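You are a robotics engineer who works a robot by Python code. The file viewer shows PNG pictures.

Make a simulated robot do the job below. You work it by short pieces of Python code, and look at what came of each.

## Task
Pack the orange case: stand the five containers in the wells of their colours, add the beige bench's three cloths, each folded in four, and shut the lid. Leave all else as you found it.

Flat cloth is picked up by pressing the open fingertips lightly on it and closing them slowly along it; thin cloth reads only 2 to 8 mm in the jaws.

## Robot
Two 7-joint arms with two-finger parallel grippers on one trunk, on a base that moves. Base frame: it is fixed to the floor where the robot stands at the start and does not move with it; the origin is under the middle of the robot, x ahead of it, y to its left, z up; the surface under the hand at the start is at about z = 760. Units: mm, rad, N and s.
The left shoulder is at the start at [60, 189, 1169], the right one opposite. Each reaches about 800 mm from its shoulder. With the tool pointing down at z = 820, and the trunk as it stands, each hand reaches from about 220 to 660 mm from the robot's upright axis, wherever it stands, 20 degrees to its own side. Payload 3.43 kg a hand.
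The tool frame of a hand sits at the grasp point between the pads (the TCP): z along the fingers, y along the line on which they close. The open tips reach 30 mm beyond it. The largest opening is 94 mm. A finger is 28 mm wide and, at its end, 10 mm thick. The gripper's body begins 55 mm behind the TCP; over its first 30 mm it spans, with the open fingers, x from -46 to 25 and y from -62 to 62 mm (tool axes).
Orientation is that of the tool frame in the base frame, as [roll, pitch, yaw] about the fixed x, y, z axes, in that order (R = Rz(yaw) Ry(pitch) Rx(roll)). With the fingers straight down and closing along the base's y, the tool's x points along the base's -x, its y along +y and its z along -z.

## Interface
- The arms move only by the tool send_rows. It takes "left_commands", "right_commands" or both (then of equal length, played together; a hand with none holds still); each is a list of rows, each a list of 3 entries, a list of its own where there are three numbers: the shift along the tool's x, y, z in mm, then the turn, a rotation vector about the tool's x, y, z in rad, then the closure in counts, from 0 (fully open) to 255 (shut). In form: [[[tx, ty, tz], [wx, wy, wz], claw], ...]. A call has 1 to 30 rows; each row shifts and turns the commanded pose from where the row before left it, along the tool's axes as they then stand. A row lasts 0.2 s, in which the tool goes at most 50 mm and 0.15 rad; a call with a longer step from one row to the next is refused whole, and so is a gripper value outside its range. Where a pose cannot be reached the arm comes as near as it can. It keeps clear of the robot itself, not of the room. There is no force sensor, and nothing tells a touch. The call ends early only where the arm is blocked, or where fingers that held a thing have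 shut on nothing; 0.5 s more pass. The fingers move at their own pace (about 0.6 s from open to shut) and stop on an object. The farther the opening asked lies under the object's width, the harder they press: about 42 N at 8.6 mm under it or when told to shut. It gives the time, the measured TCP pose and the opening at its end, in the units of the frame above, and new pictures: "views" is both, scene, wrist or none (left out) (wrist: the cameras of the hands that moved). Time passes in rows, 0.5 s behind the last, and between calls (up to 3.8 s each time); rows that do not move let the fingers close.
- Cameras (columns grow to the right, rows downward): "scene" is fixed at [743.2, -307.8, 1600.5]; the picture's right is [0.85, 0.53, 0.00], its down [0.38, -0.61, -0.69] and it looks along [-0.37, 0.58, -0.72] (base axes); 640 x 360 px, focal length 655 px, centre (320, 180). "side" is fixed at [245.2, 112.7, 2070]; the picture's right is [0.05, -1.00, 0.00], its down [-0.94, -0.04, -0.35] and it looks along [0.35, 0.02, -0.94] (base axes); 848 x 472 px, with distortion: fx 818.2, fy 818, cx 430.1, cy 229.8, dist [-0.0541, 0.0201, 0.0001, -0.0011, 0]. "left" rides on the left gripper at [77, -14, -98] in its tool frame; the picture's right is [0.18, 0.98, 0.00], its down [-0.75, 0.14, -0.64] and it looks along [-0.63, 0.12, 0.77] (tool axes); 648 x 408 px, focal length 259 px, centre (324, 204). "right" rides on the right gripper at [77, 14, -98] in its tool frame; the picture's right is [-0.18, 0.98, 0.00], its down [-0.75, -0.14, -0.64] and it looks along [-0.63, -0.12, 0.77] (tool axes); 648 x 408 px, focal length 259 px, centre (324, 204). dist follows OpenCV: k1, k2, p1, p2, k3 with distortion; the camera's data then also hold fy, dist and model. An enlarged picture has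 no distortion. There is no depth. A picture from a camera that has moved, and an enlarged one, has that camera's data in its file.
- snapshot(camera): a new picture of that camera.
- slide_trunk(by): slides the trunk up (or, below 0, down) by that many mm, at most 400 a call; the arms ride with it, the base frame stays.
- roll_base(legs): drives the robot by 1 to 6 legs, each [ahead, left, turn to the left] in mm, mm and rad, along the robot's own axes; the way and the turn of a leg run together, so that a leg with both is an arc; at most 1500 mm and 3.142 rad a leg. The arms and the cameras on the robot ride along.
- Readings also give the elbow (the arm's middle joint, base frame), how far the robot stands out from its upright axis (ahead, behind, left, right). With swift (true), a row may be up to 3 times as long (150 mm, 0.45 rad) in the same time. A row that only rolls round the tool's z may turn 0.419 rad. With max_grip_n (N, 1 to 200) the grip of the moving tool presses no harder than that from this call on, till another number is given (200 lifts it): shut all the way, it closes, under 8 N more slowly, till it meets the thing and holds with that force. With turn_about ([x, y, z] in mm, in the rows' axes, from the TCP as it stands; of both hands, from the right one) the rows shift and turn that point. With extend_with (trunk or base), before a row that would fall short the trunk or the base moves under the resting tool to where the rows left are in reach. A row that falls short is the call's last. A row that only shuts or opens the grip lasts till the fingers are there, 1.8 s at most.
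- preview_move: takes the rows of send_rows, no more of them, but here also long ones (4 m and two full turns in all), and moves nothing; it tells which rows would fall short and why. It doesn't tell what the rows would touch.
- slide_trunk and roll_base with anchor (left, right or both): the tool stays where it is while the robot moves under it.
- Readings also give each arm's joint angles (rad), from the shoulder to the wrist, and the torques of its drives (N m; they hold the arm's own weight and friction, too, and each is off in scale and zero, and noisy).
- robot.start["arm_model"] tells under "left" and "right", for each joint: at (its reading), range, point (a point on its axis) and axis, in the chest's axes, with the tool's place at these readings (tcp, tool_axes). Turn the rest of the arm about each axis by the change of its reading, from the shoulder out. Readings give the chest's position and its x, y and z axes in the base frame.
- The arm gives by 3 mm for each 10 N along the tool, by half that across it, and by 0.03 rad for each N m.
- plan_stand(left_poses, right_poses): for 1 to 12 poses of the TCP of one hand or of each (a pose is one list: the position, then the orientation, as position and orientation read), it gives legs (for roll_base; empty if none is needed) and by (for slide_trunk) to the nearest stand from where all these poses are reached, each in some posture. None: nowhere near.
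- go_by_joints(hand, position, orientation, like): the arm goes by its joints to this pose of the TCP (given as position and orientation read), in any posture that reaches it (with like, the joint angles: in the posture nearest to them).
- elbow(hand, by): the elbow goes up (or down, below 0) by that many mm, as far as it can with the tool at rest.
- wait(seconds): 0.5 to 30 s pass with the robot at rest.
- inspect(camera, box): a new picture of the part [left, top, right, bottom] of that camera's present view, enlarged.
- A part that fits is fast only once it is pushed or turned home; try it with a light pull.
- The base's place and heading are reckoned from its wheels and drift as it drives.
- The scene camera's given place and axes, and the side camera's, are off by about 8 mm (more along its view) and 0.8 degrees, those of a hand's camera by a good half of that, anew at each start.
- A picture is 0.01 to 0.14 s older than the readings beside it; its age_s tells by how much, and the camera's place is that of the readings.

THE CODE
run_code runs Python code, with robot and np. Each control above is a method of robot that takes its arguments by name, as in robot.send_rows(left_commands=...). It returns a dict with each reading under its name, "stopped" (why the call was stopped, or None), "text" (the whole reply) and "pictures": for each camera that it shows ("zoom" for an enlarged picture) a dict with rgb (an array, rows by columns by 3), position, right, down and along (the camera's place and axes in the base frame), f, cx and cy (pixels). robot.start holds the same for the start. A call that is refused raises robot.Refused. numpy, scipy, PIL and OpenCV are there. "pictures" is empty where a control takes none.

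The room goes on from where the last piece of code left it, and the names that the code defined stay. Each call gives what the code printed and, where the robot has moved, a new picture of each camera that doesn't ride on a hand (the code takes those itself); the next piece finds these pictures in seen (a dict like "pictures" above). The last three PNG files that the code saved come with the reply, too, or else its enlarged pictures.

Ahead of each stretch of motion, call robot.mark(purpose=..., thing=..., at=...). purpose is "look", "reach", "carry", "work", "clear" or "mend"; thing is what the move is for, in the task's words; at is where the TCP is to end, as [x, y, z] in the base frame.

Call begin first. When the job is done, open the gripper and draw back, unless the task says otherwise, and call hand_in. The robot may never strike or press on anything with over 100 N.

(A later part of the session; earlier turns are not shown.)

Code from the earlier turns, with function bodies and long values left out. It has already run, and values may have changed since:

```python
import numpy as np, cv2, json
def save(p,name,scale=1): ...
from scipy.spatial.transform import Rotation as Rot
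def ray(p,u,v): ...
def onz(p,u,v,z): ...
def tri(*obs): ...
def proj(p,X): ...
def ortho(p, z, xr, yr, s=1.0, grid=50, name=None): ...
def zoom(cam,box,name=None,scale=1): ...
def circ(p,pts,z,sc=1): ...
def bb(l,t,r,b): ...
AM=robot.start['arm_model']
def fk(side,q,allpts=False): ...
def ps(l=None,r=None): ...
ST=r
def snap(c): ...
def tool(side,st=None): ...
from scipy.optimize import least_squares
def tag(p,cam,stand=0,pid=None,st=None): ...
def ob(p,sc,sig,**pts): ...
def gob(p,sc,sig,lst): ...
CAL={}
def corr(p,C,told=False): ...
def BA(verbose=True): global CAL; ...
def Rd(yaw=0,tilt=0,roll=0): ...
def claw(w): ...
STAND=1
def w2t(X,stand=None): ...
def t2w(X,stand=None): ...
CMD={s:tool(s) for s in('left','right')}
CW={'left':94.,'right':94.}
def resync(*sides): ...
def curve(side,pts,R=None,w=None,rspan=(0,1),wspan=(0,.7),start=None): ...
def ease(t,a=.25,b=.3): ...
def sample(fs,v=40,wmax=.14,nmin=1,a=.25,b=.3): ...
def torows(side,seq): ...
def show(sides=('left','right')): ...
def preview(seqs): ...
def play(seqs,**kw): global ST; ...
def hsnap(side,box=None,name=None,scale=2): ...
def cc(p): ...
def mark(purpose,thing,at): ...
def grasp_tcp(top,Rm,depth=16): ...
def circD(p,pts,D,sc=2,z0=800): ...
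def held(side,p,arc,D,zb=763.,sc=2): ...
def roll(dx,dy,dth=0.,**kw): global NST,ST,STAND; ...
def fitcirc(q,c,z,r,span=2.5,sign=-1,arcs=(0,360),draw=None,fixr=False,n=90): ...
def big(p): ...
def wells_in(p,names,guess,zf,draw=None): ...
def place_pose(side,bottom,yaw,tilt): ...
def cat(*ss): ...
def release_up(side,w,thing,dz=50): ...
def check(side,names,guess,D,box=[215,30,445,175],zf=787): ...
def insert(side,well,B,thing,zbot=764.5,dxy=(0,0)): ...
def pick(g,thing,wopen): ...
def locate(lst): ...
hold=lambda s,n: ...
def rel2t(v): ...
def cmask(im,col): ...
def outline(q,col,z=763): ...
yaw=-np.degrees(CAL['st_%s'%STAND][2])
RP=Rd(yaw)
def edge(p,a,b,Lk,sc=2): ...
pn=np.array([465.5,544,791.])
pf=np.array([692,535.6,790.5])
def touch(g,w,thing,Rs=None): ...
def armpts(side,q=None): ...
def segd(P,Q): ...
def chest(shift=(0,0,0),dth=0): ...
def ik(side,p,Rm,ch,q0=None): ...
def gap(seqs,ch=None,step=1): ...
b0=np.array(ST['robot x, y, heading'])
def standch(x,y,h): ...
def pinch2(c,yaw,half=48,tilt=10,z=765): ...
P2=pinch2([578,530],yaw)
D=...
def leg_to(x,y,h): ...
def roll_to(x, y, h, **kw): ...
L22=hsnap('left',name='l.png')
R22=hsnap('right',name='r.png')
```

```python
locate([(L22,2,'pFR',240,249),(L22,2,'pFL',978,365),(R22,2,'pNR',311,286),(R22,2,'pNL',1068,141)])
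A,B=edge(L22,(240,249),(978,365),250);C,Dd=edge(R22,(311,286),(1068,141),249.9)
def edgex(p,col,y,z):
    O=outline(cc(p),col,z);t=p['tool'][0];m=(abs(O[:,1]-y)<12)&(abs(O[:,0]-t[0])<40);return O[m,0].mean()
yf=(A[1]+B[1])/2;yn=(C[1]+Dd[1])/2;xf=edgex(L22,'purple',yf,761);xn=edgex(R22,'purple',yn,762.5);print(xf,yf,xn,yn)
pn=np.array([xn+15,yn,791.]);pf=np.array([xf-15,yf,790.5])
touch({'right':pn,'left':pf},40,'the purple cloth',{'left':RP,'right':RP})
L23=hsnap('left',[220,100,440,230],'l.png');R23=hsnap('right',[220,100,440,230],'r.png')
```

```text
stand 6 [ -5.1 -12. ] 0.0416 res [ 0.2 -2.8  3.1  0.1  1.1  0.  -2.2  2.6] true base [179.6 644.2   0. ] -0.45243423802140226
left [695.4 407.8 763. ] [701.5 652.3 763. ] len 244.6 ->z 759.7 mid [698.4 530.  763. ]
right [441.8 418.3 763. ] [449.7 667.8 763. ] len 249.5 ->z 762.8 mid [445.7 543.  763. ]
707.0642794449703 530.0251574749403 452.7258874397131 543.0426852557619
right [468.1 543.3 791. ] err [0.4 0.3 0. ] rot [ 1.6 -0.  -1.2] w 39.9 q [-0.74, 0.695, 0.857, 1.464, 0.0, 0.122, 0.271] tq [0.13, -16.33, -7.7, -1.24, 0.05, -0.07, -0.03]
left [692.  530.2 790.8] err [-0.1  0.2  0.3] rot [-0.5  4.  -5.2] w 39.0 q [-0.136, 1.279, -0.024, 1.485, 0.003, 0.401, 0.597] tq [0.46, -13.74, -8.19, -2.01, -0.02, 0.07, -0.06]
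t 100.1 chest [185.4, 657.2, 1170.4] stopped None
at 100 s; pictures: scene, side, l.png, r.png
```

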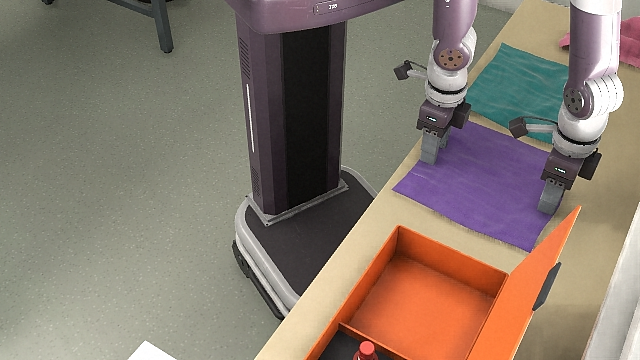

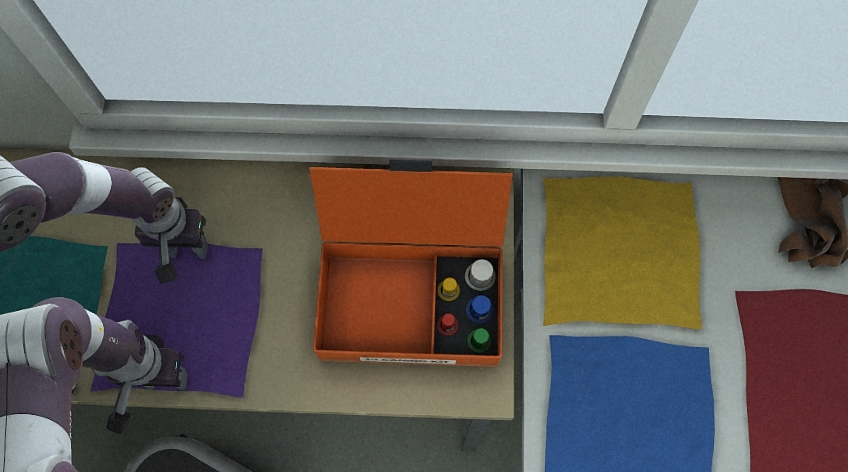

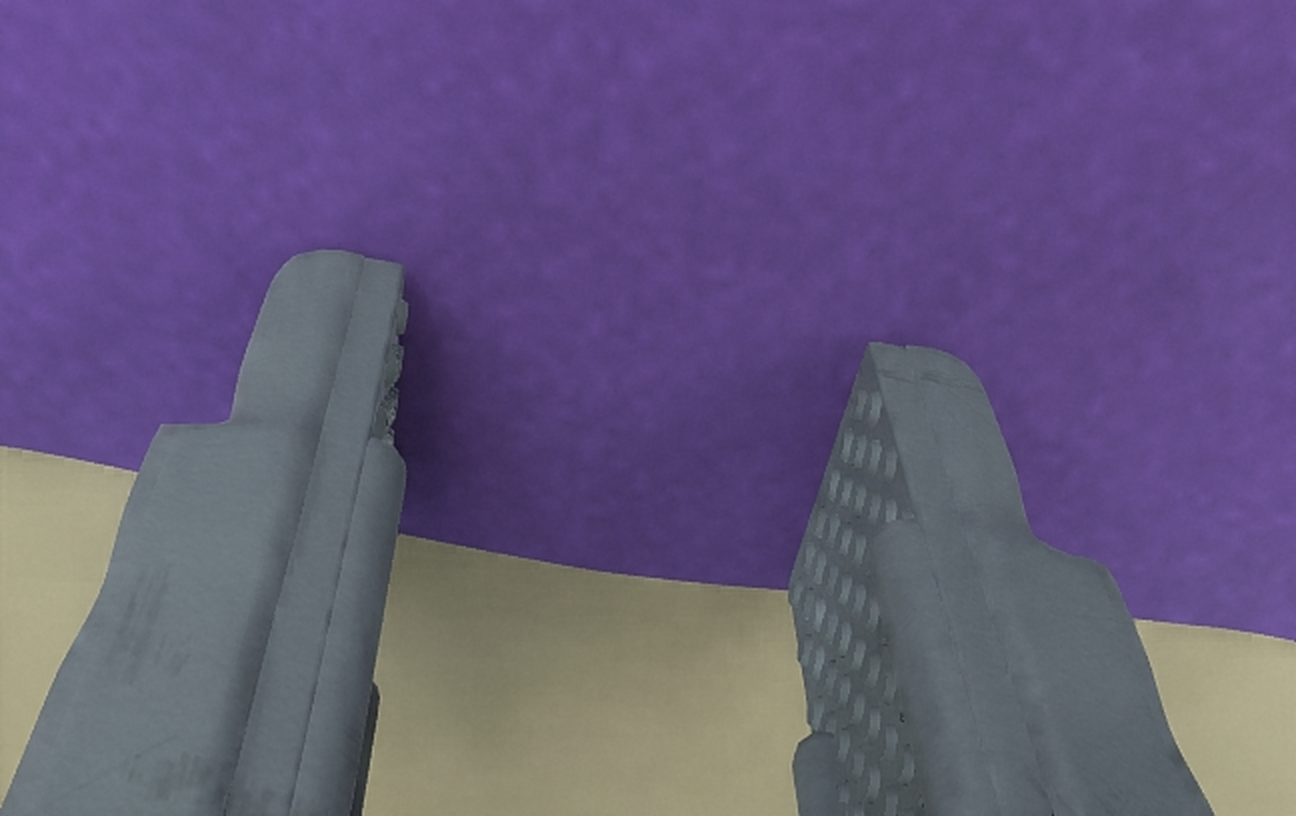

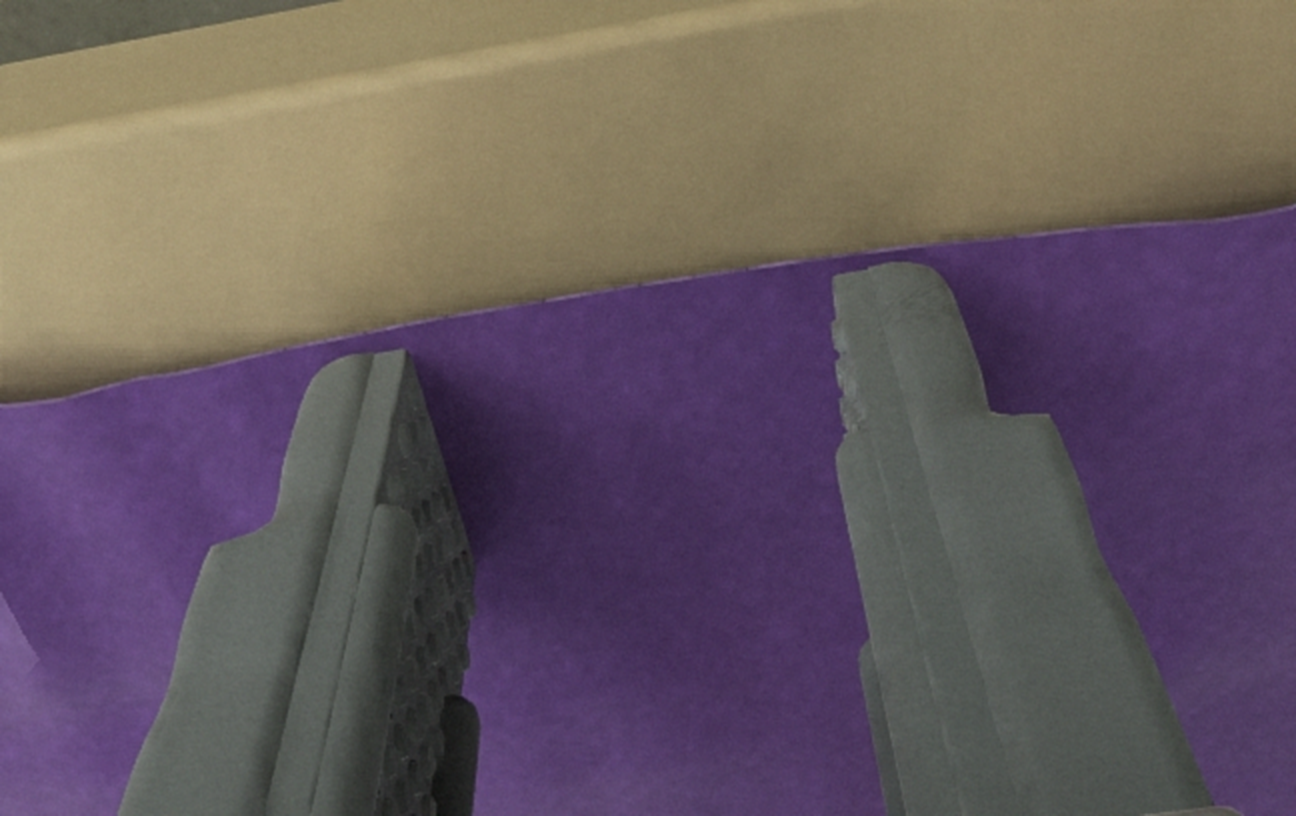

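```python
def nudge(d,n=2):
    play({s:[(CMD[s][0]+np.array(v,float)*(i+1)/n,CMD[s][1],CW[s]) for i in range(n)] for s,v in d.items()})
nudge({'right':(0,0,-2.5),'left':(0,0,-3.5)})
```

```text
right [467.9 543.7 790.9] err [0.2 0.7 2.4] rot [ 1.5 -4.  -1.2] w 39.9 q [-0.738, 0.698, 0.857, 1.463, 0.003, 0.12, 0.267] tq [-0.8, -13.72, -5.98, -0.82, 0.01, -0.04, 0.02]
left [692.1 529.5 789.6] err [ 0.  -0.5  2.6] rot [-1.6  0.  -5.2] w 39.0 q [-0.136, 1.286, -0.024, 1.477, 0.002, 0.401, 0.599] tq [0.03, -11.17, -6.46, -1.9, -0.03, 0.02, -0.01]
t 100.9 chest [184.5, 657.6, 1170.7] stopped None
at 101 s; pictures: scene, side
```

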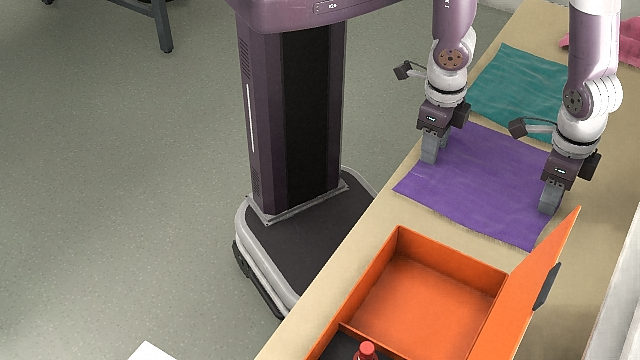

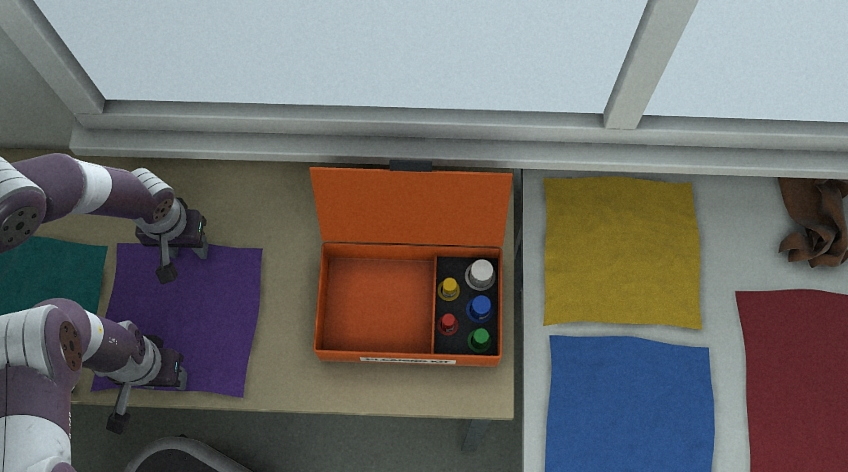

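```python
def pinch(sides,thing,step=5,**kw):
    mark('reach',thing,CMD[sides[0]][0]);n=int(np.ceil(max(CW[s] for s in sides)/step))
    play({s:[(CMD[s][0],CMD[s][1],CW[s]*(1-(i+1)/n)) for i in range(n)]+[(CMD[s][0],CMD[s][1],0.)] for s in sides},**kw)
pinch(['right','left'],'the purple cloth',max_grip_n=200)
L24=hsnap('left',[220,100,440,230],'l.png');R24=hsnap('right',[220,100,440,230],'r.png')
z=zoom('scene',[370,90,620,260],'z1.png',2)
```

```text
right [468.3 543.1 790.9] err [0.6 0.1 2.4] rot [ 3.5 -5.1 -3.2] w 2.1 q [-0.737, 0.696, 0.857, 1.464, 0.016, 0.119, 0.255] tq [0.28, -13.2, -5.95, -0.68, 0.07, 0.12, -0.06]
left [692.1 529.3 789.6] err [ 0.  -0.7  2.6] rot [ 1.5 -3.   0.8] w 2.1 q [-0.14, 1.285, -0.023, 1.477, -0.01, 0.401, 0.618] tq [0.19, -11.45, -6.43, -1.73, -0.02, -0.1, -0.04]
t 109.1 chest [184.6, 657.8, 1170.4] stopped None
at 109 s; pictures: scene, side, l.png, r.png, z1.png
```

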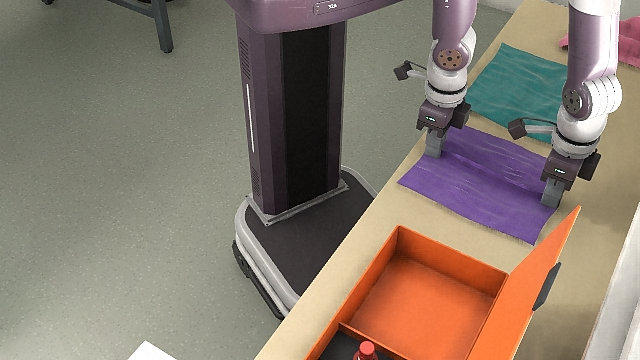

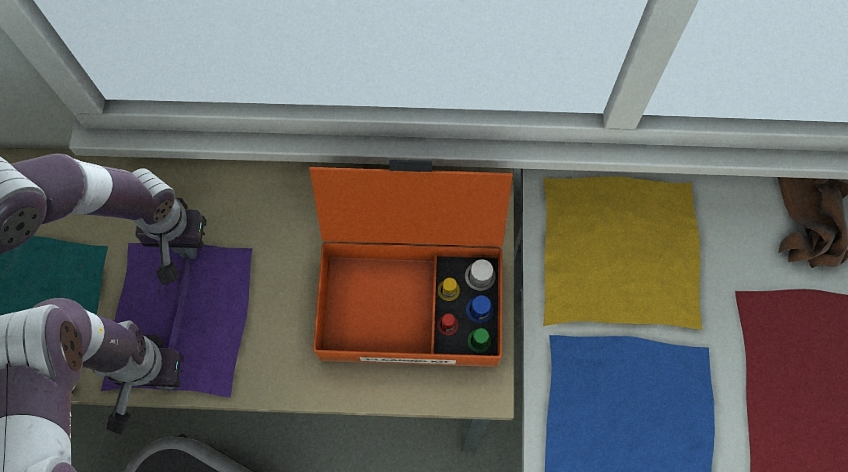

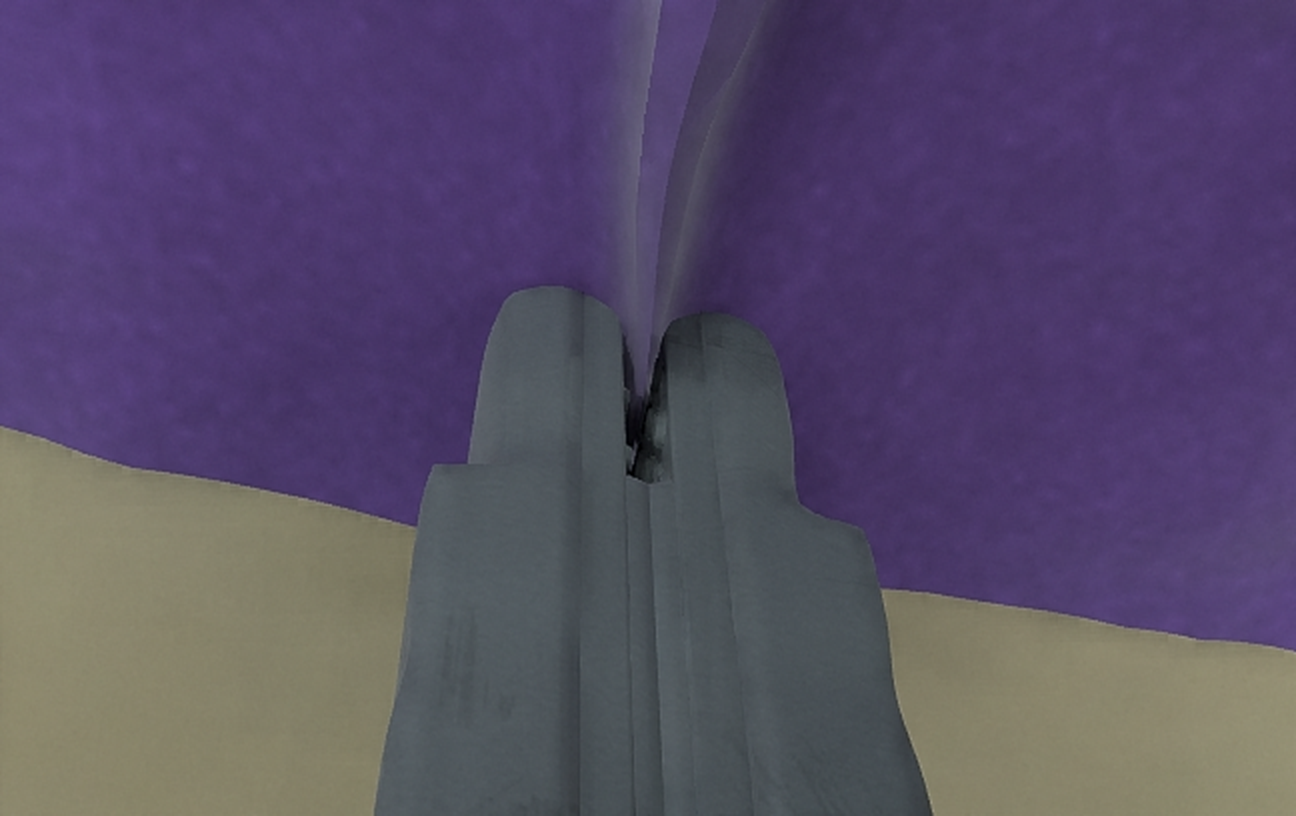

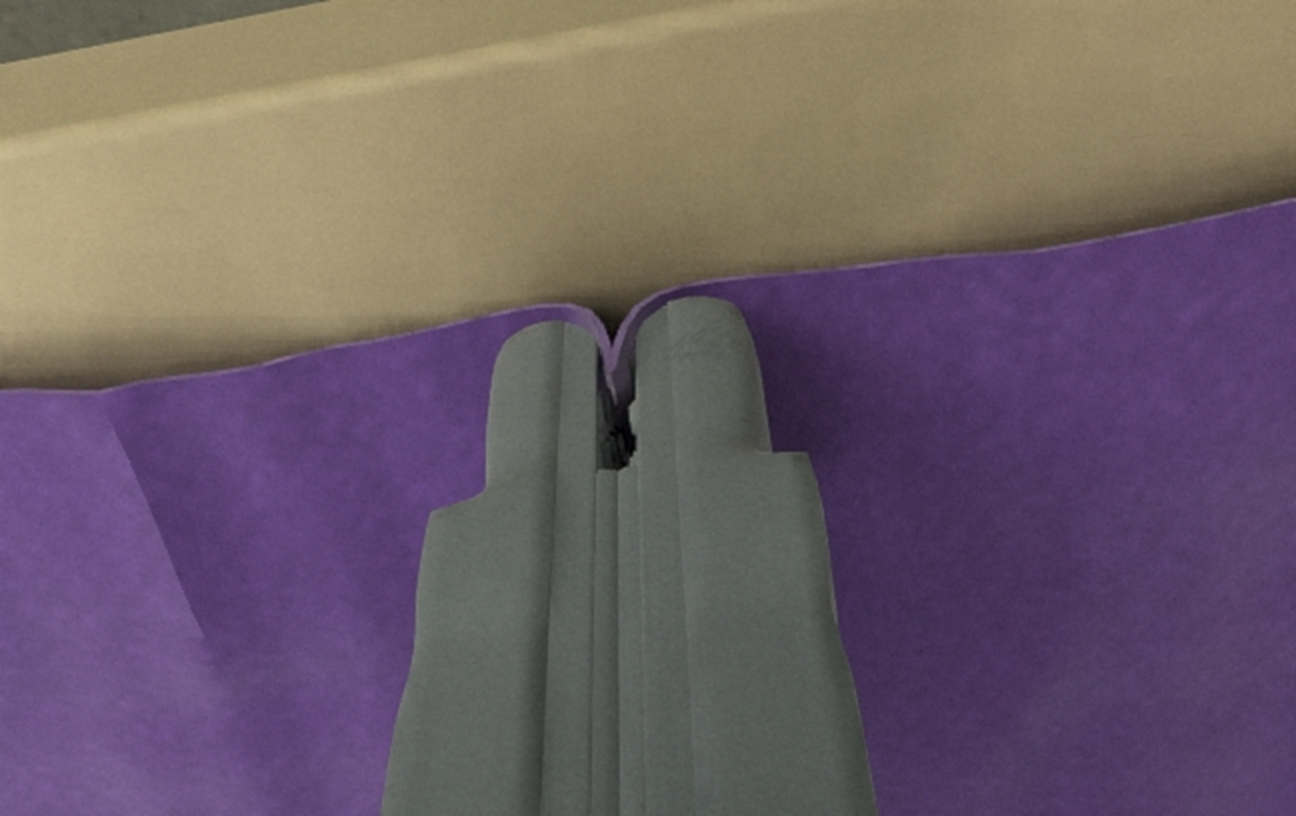

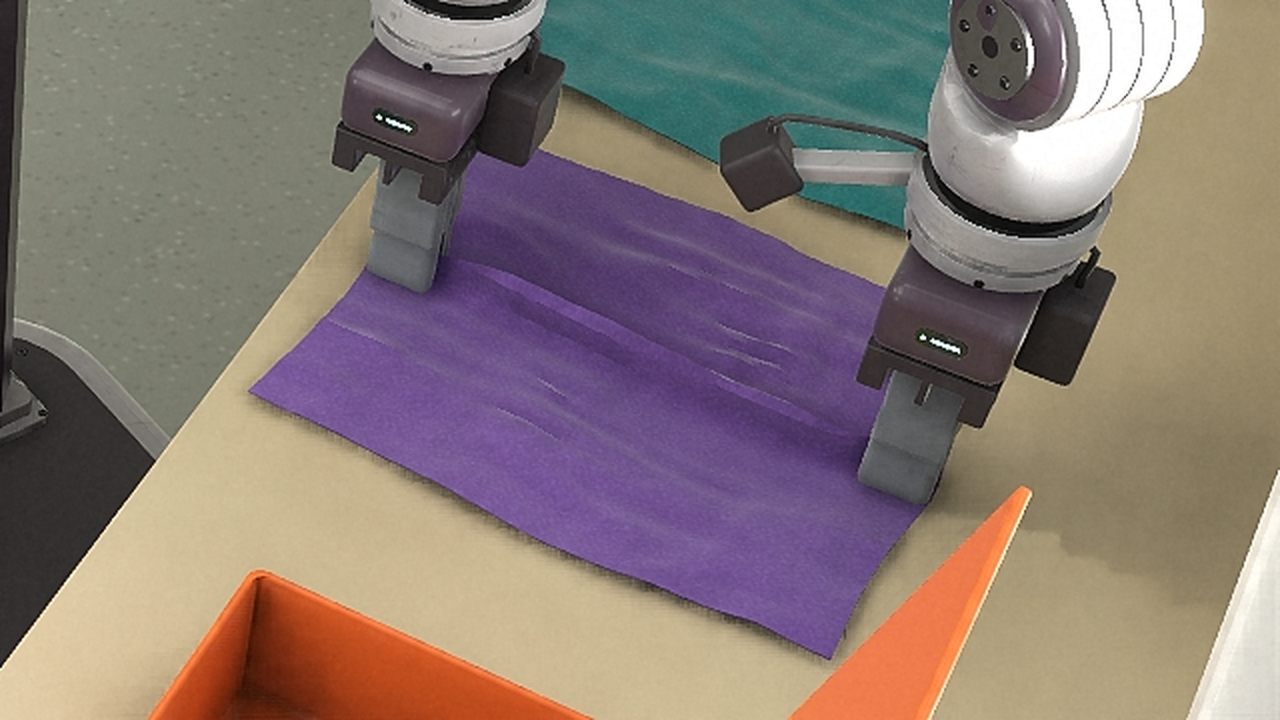

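```python
def both(dl,v=25,**kw):
    return sample({s:curve(s,[CMD[s][0]+np.array(d,float) for d in dl]) for s in CMD},v=v,**kw)
sq=both([(0,0,40),(0,15,132)],v=22)
gap({s:l+[(l[-1][0]+d,l[-1][1],0) for d in[(0,-60,-60),(0,-125,-125)]] for s,l in sq.items()},step=2)
mark('work','the purple cloth, first fold',sq['left'][-1][0]);play(sq)
L25=hsnap('left',name='l.png');R25=hsnap('right',name='r.png');z=zoom('scene',[350,20,640,260],'z1.png',2)
```

```text
arm gap 146 150 156 160 163 162 q [-0.31, 1.51, -0.15, 1.07, -0.0, 0.72, 0.78] [-0.4, 0.67, 0.87, 1.5, 0.0, 0.11, -0.07]
left [692. 545. 919.] err [-0.1 -0.   0. ] rot [ 3.6 -0.1  0.8] w 1.8 q [-0.11, 0.93, -0.04, 1.705, -0.005, 0.546, 0.585] tq [0.4, -12.75, -8.18, -2.81, -0.07, 0.02, -0.01]
right [467.5 558.1 920.4] err [-0.2  0.1 -0.1] rot [ 3.5 -2.1 -3.2] w 1.8 q [-0.782, 0.316, 0.752, 1.716, 0.007, 0.353, 0.309] tq [0.06, -14.3, -8.9, -2.17, 0.03, 0.05, -0.04]
t 111.6 chest [185.5, 657.4, 1170.5] stopped None
at 112 s; pictures: scene, side, l.png, r.png, z1.png
```

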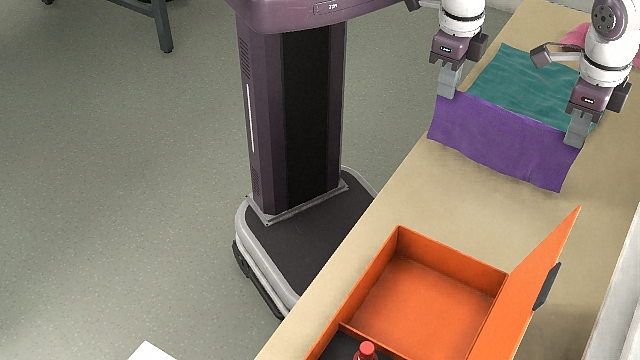

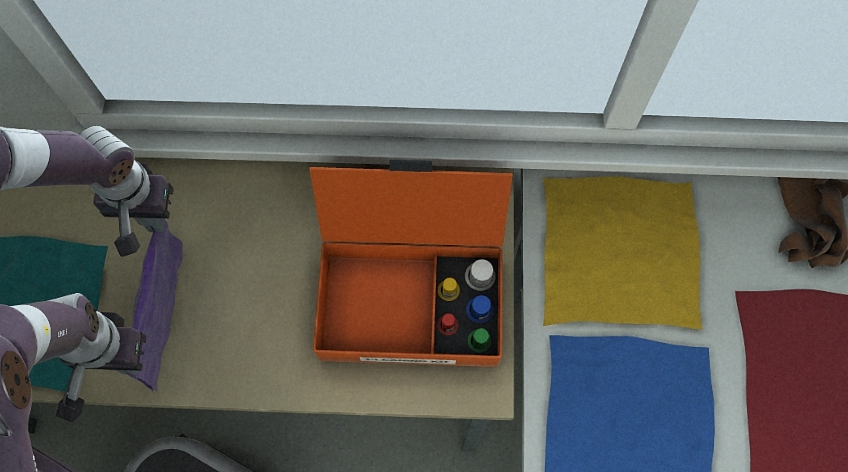

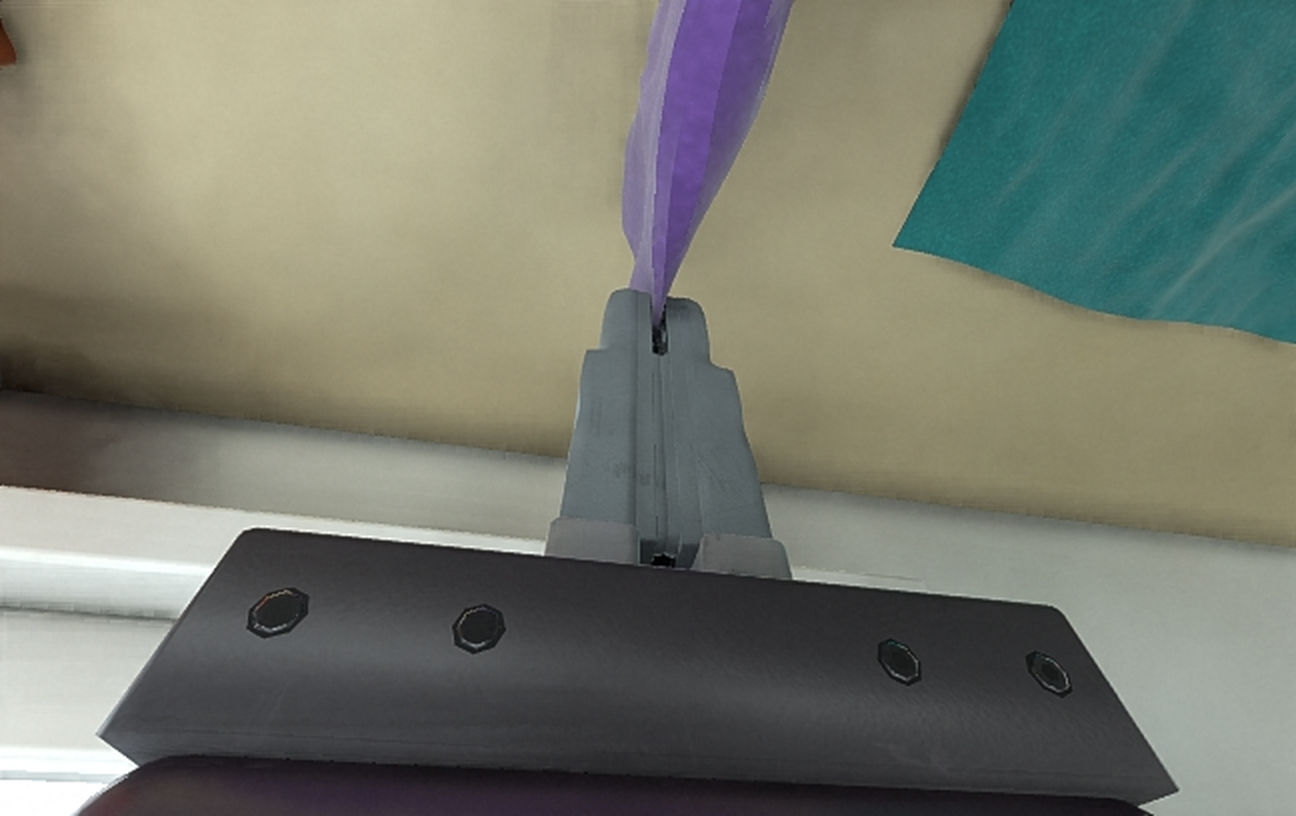

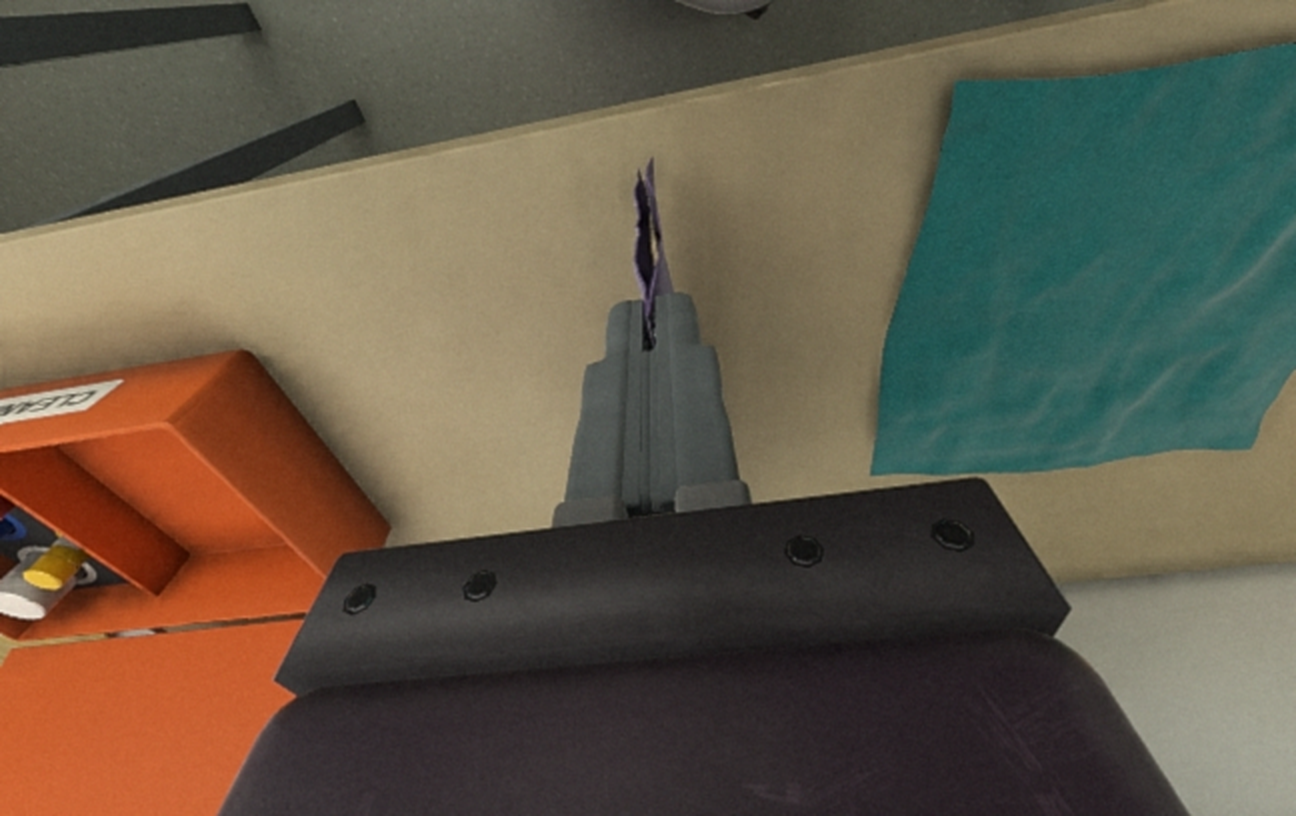

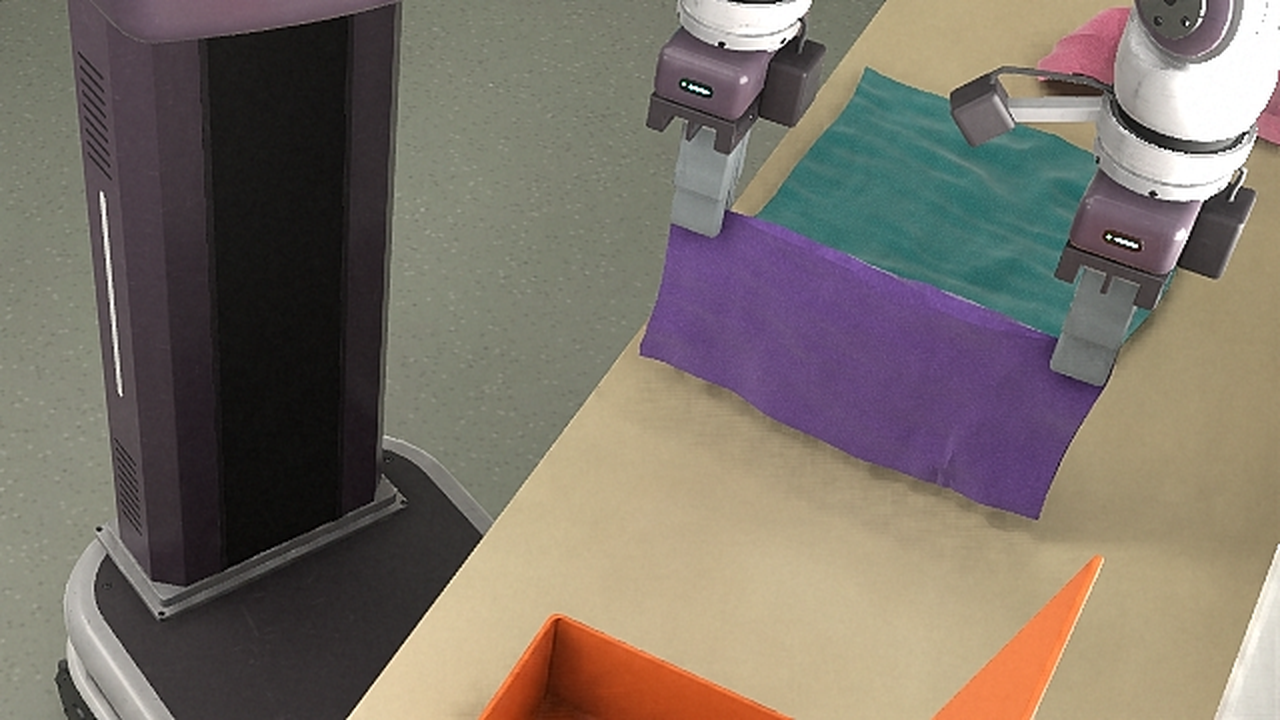

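```python
sq=both([(0,-8,-16),(0,-48,-42),(0,-98,-88),(0,-128,-124)],v=18,a=.15,b=.25)
preview(sq)
mark('work','the purple cloth, first fold',sq['left'][-1][0]);play(sq)
L26=hsnap('left',name='l.png');R26=hsnap('right',name='r.png');z=zoom('scene',[370,90,620,260],'z1.png',2)
```

```text
12 rows: every row is in reach
left [691.5 417.  794.9] err [-0.6 -0.  -0.1] rot [ 0.6 -0.   0.8] w 2.1 q [-0.311, 1.484, -0.112, 1.052, -0.002, 0.717, 0.782] tq [0.82, -15.19, -8.98, -3.04, -0.09, -0.15, -0.04]
right [467.5 430.4 796.3] err [-0.2  0.4 -0.2] rot [ 1.5 -3.  -3.2] w 1.8 q [-0.393, 0.66, 0.871, 1.508, 0.009, 0.098, -0.082] tq [-0.01, -15.95, -7.29, -0.72, 0.03, 0.17, -0.01]
t 115.8 chest [185.6, 656.6, 1170.3] stopped None
at 116 s; pictures: scene, side, l.png, r.png, z1.png
```

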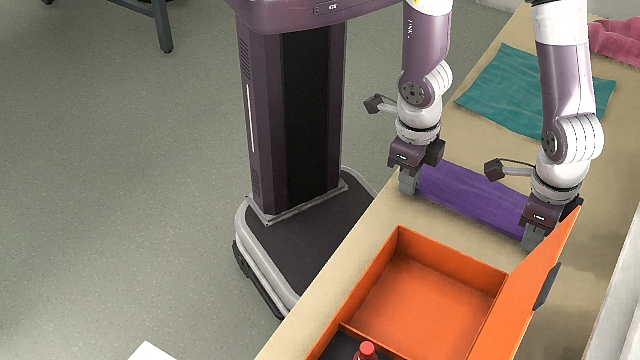

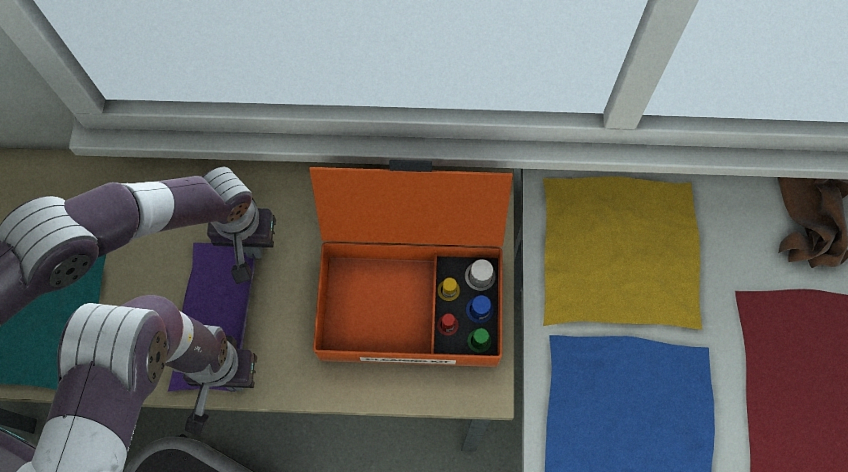

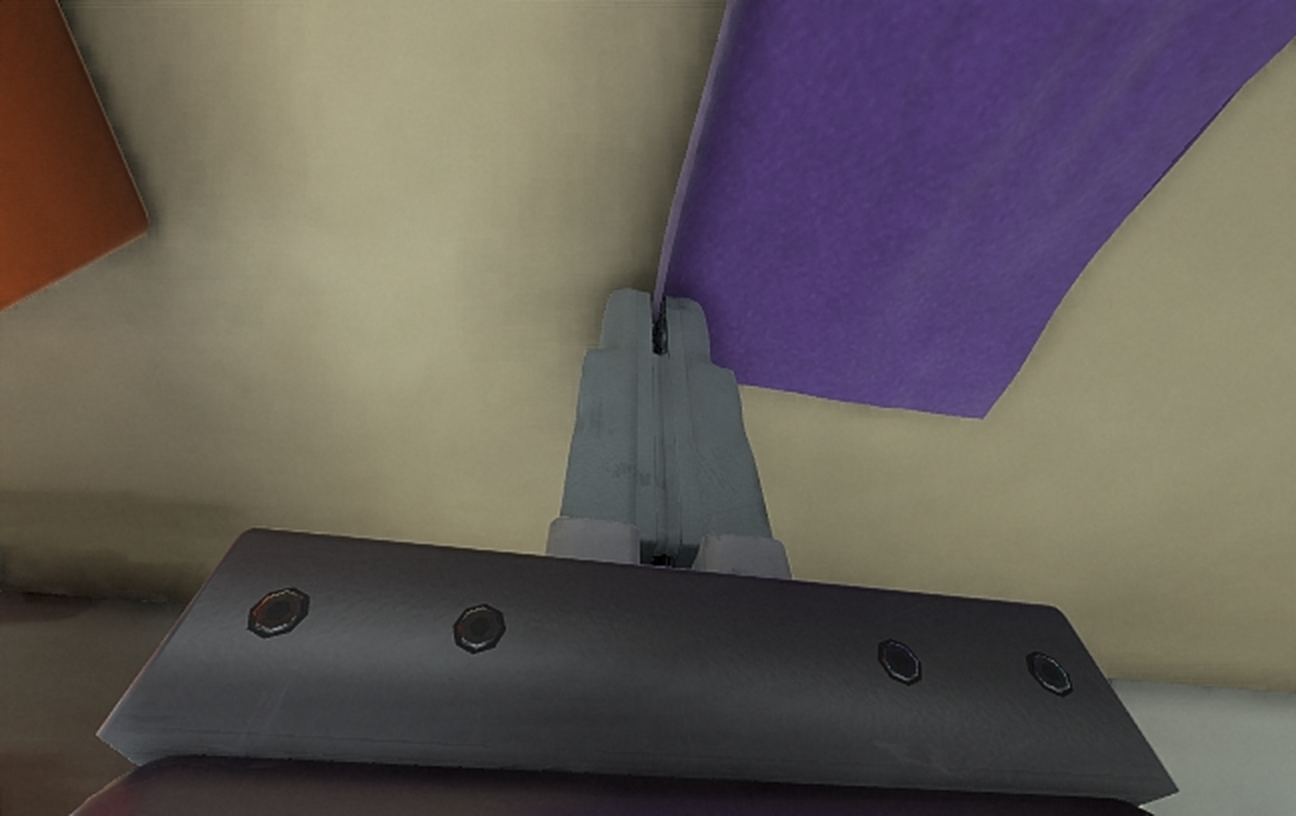

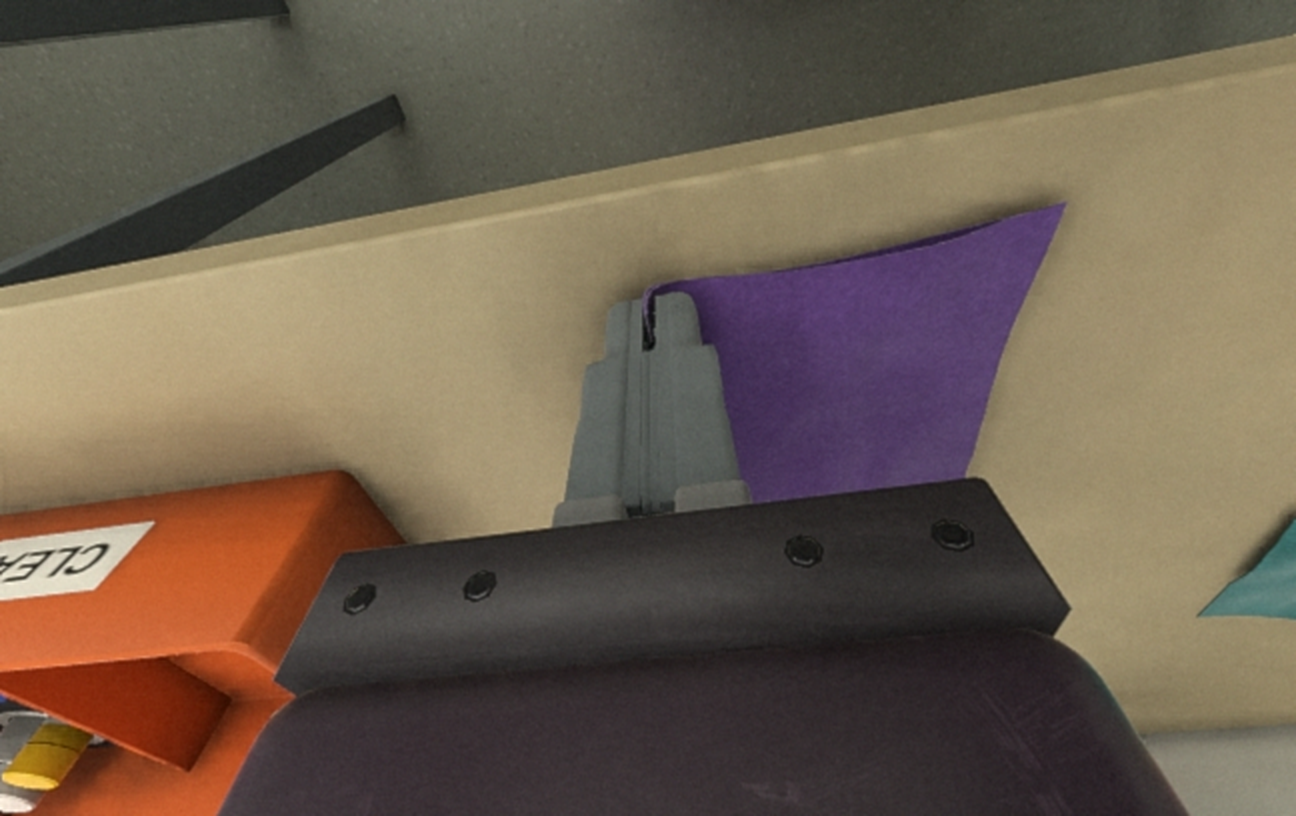

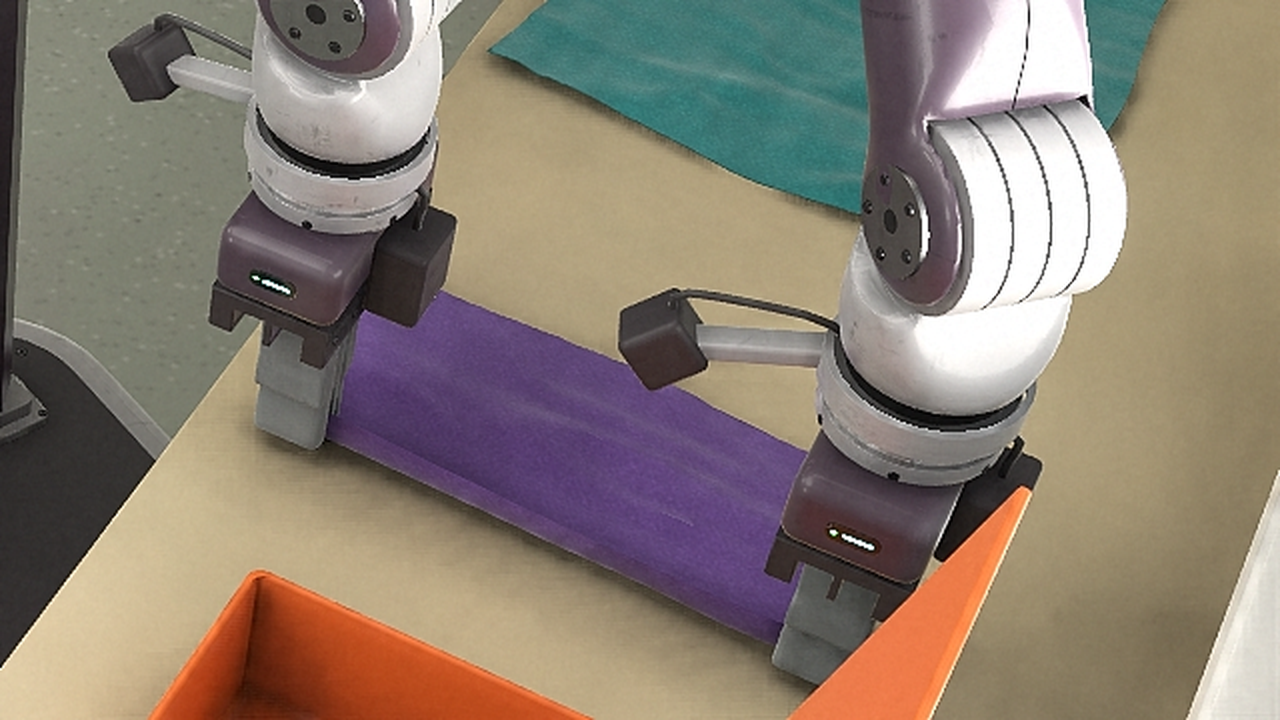

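```python
def letgo(d,thing,w=36,up=60,sides=('left','right')):
    d=np.array(d,float);mark('clear',thing,CMD[sides[0]][0]+d*24+(0,0,up))
    prof=[(4,1,.3),(9,2,.6),(14,4,.9),(18,8,1),(22,16,1),(24,30,1),(24,up*.8,1),(24,up,1)]
    play({s:[(CMD[s][0]+d*a+(0,0,h),CMD[s][1],w*k) for a,h,k in prof] for s in sides})
letgo((0,-1,0),'the purple cloth')
L27=hsnap('left',name='l.png');R27=hsnap('right',name='r.png');z=zoom('scene',[370,110,620,280],'z1.png',2);SC27=tag(z,'scene')
```

```text
left [691.6 393.3 854.3] err [-0.5  0.3 -0.7] rot [1.7 3.  0.8] w 36.0 q [-0.34, 1.396, -0.145, 1.051, 0.0, 0.843, 0.81] tq [0.5, -15.25, -9.51, -3.47, -0.02, 0.1, -0.04]
right [467.1 405.9 856.2] err [-0.6 -0.1 -0.3] rot [ 5.5 -2.1 -3.2] w 36.0 q [-0.318, 0.475, 0.831, 1.635, 0.019, 0.199, -0.168] tq [-0.46, -15.58, -8.8, -1.85, -0.02, 0.07, 0.04]
t 118.3 chest [185.5, 656.5, 1170.3] stopped None
at 118 s; pictures: scene, side, l.png, r.png, z1.png
```

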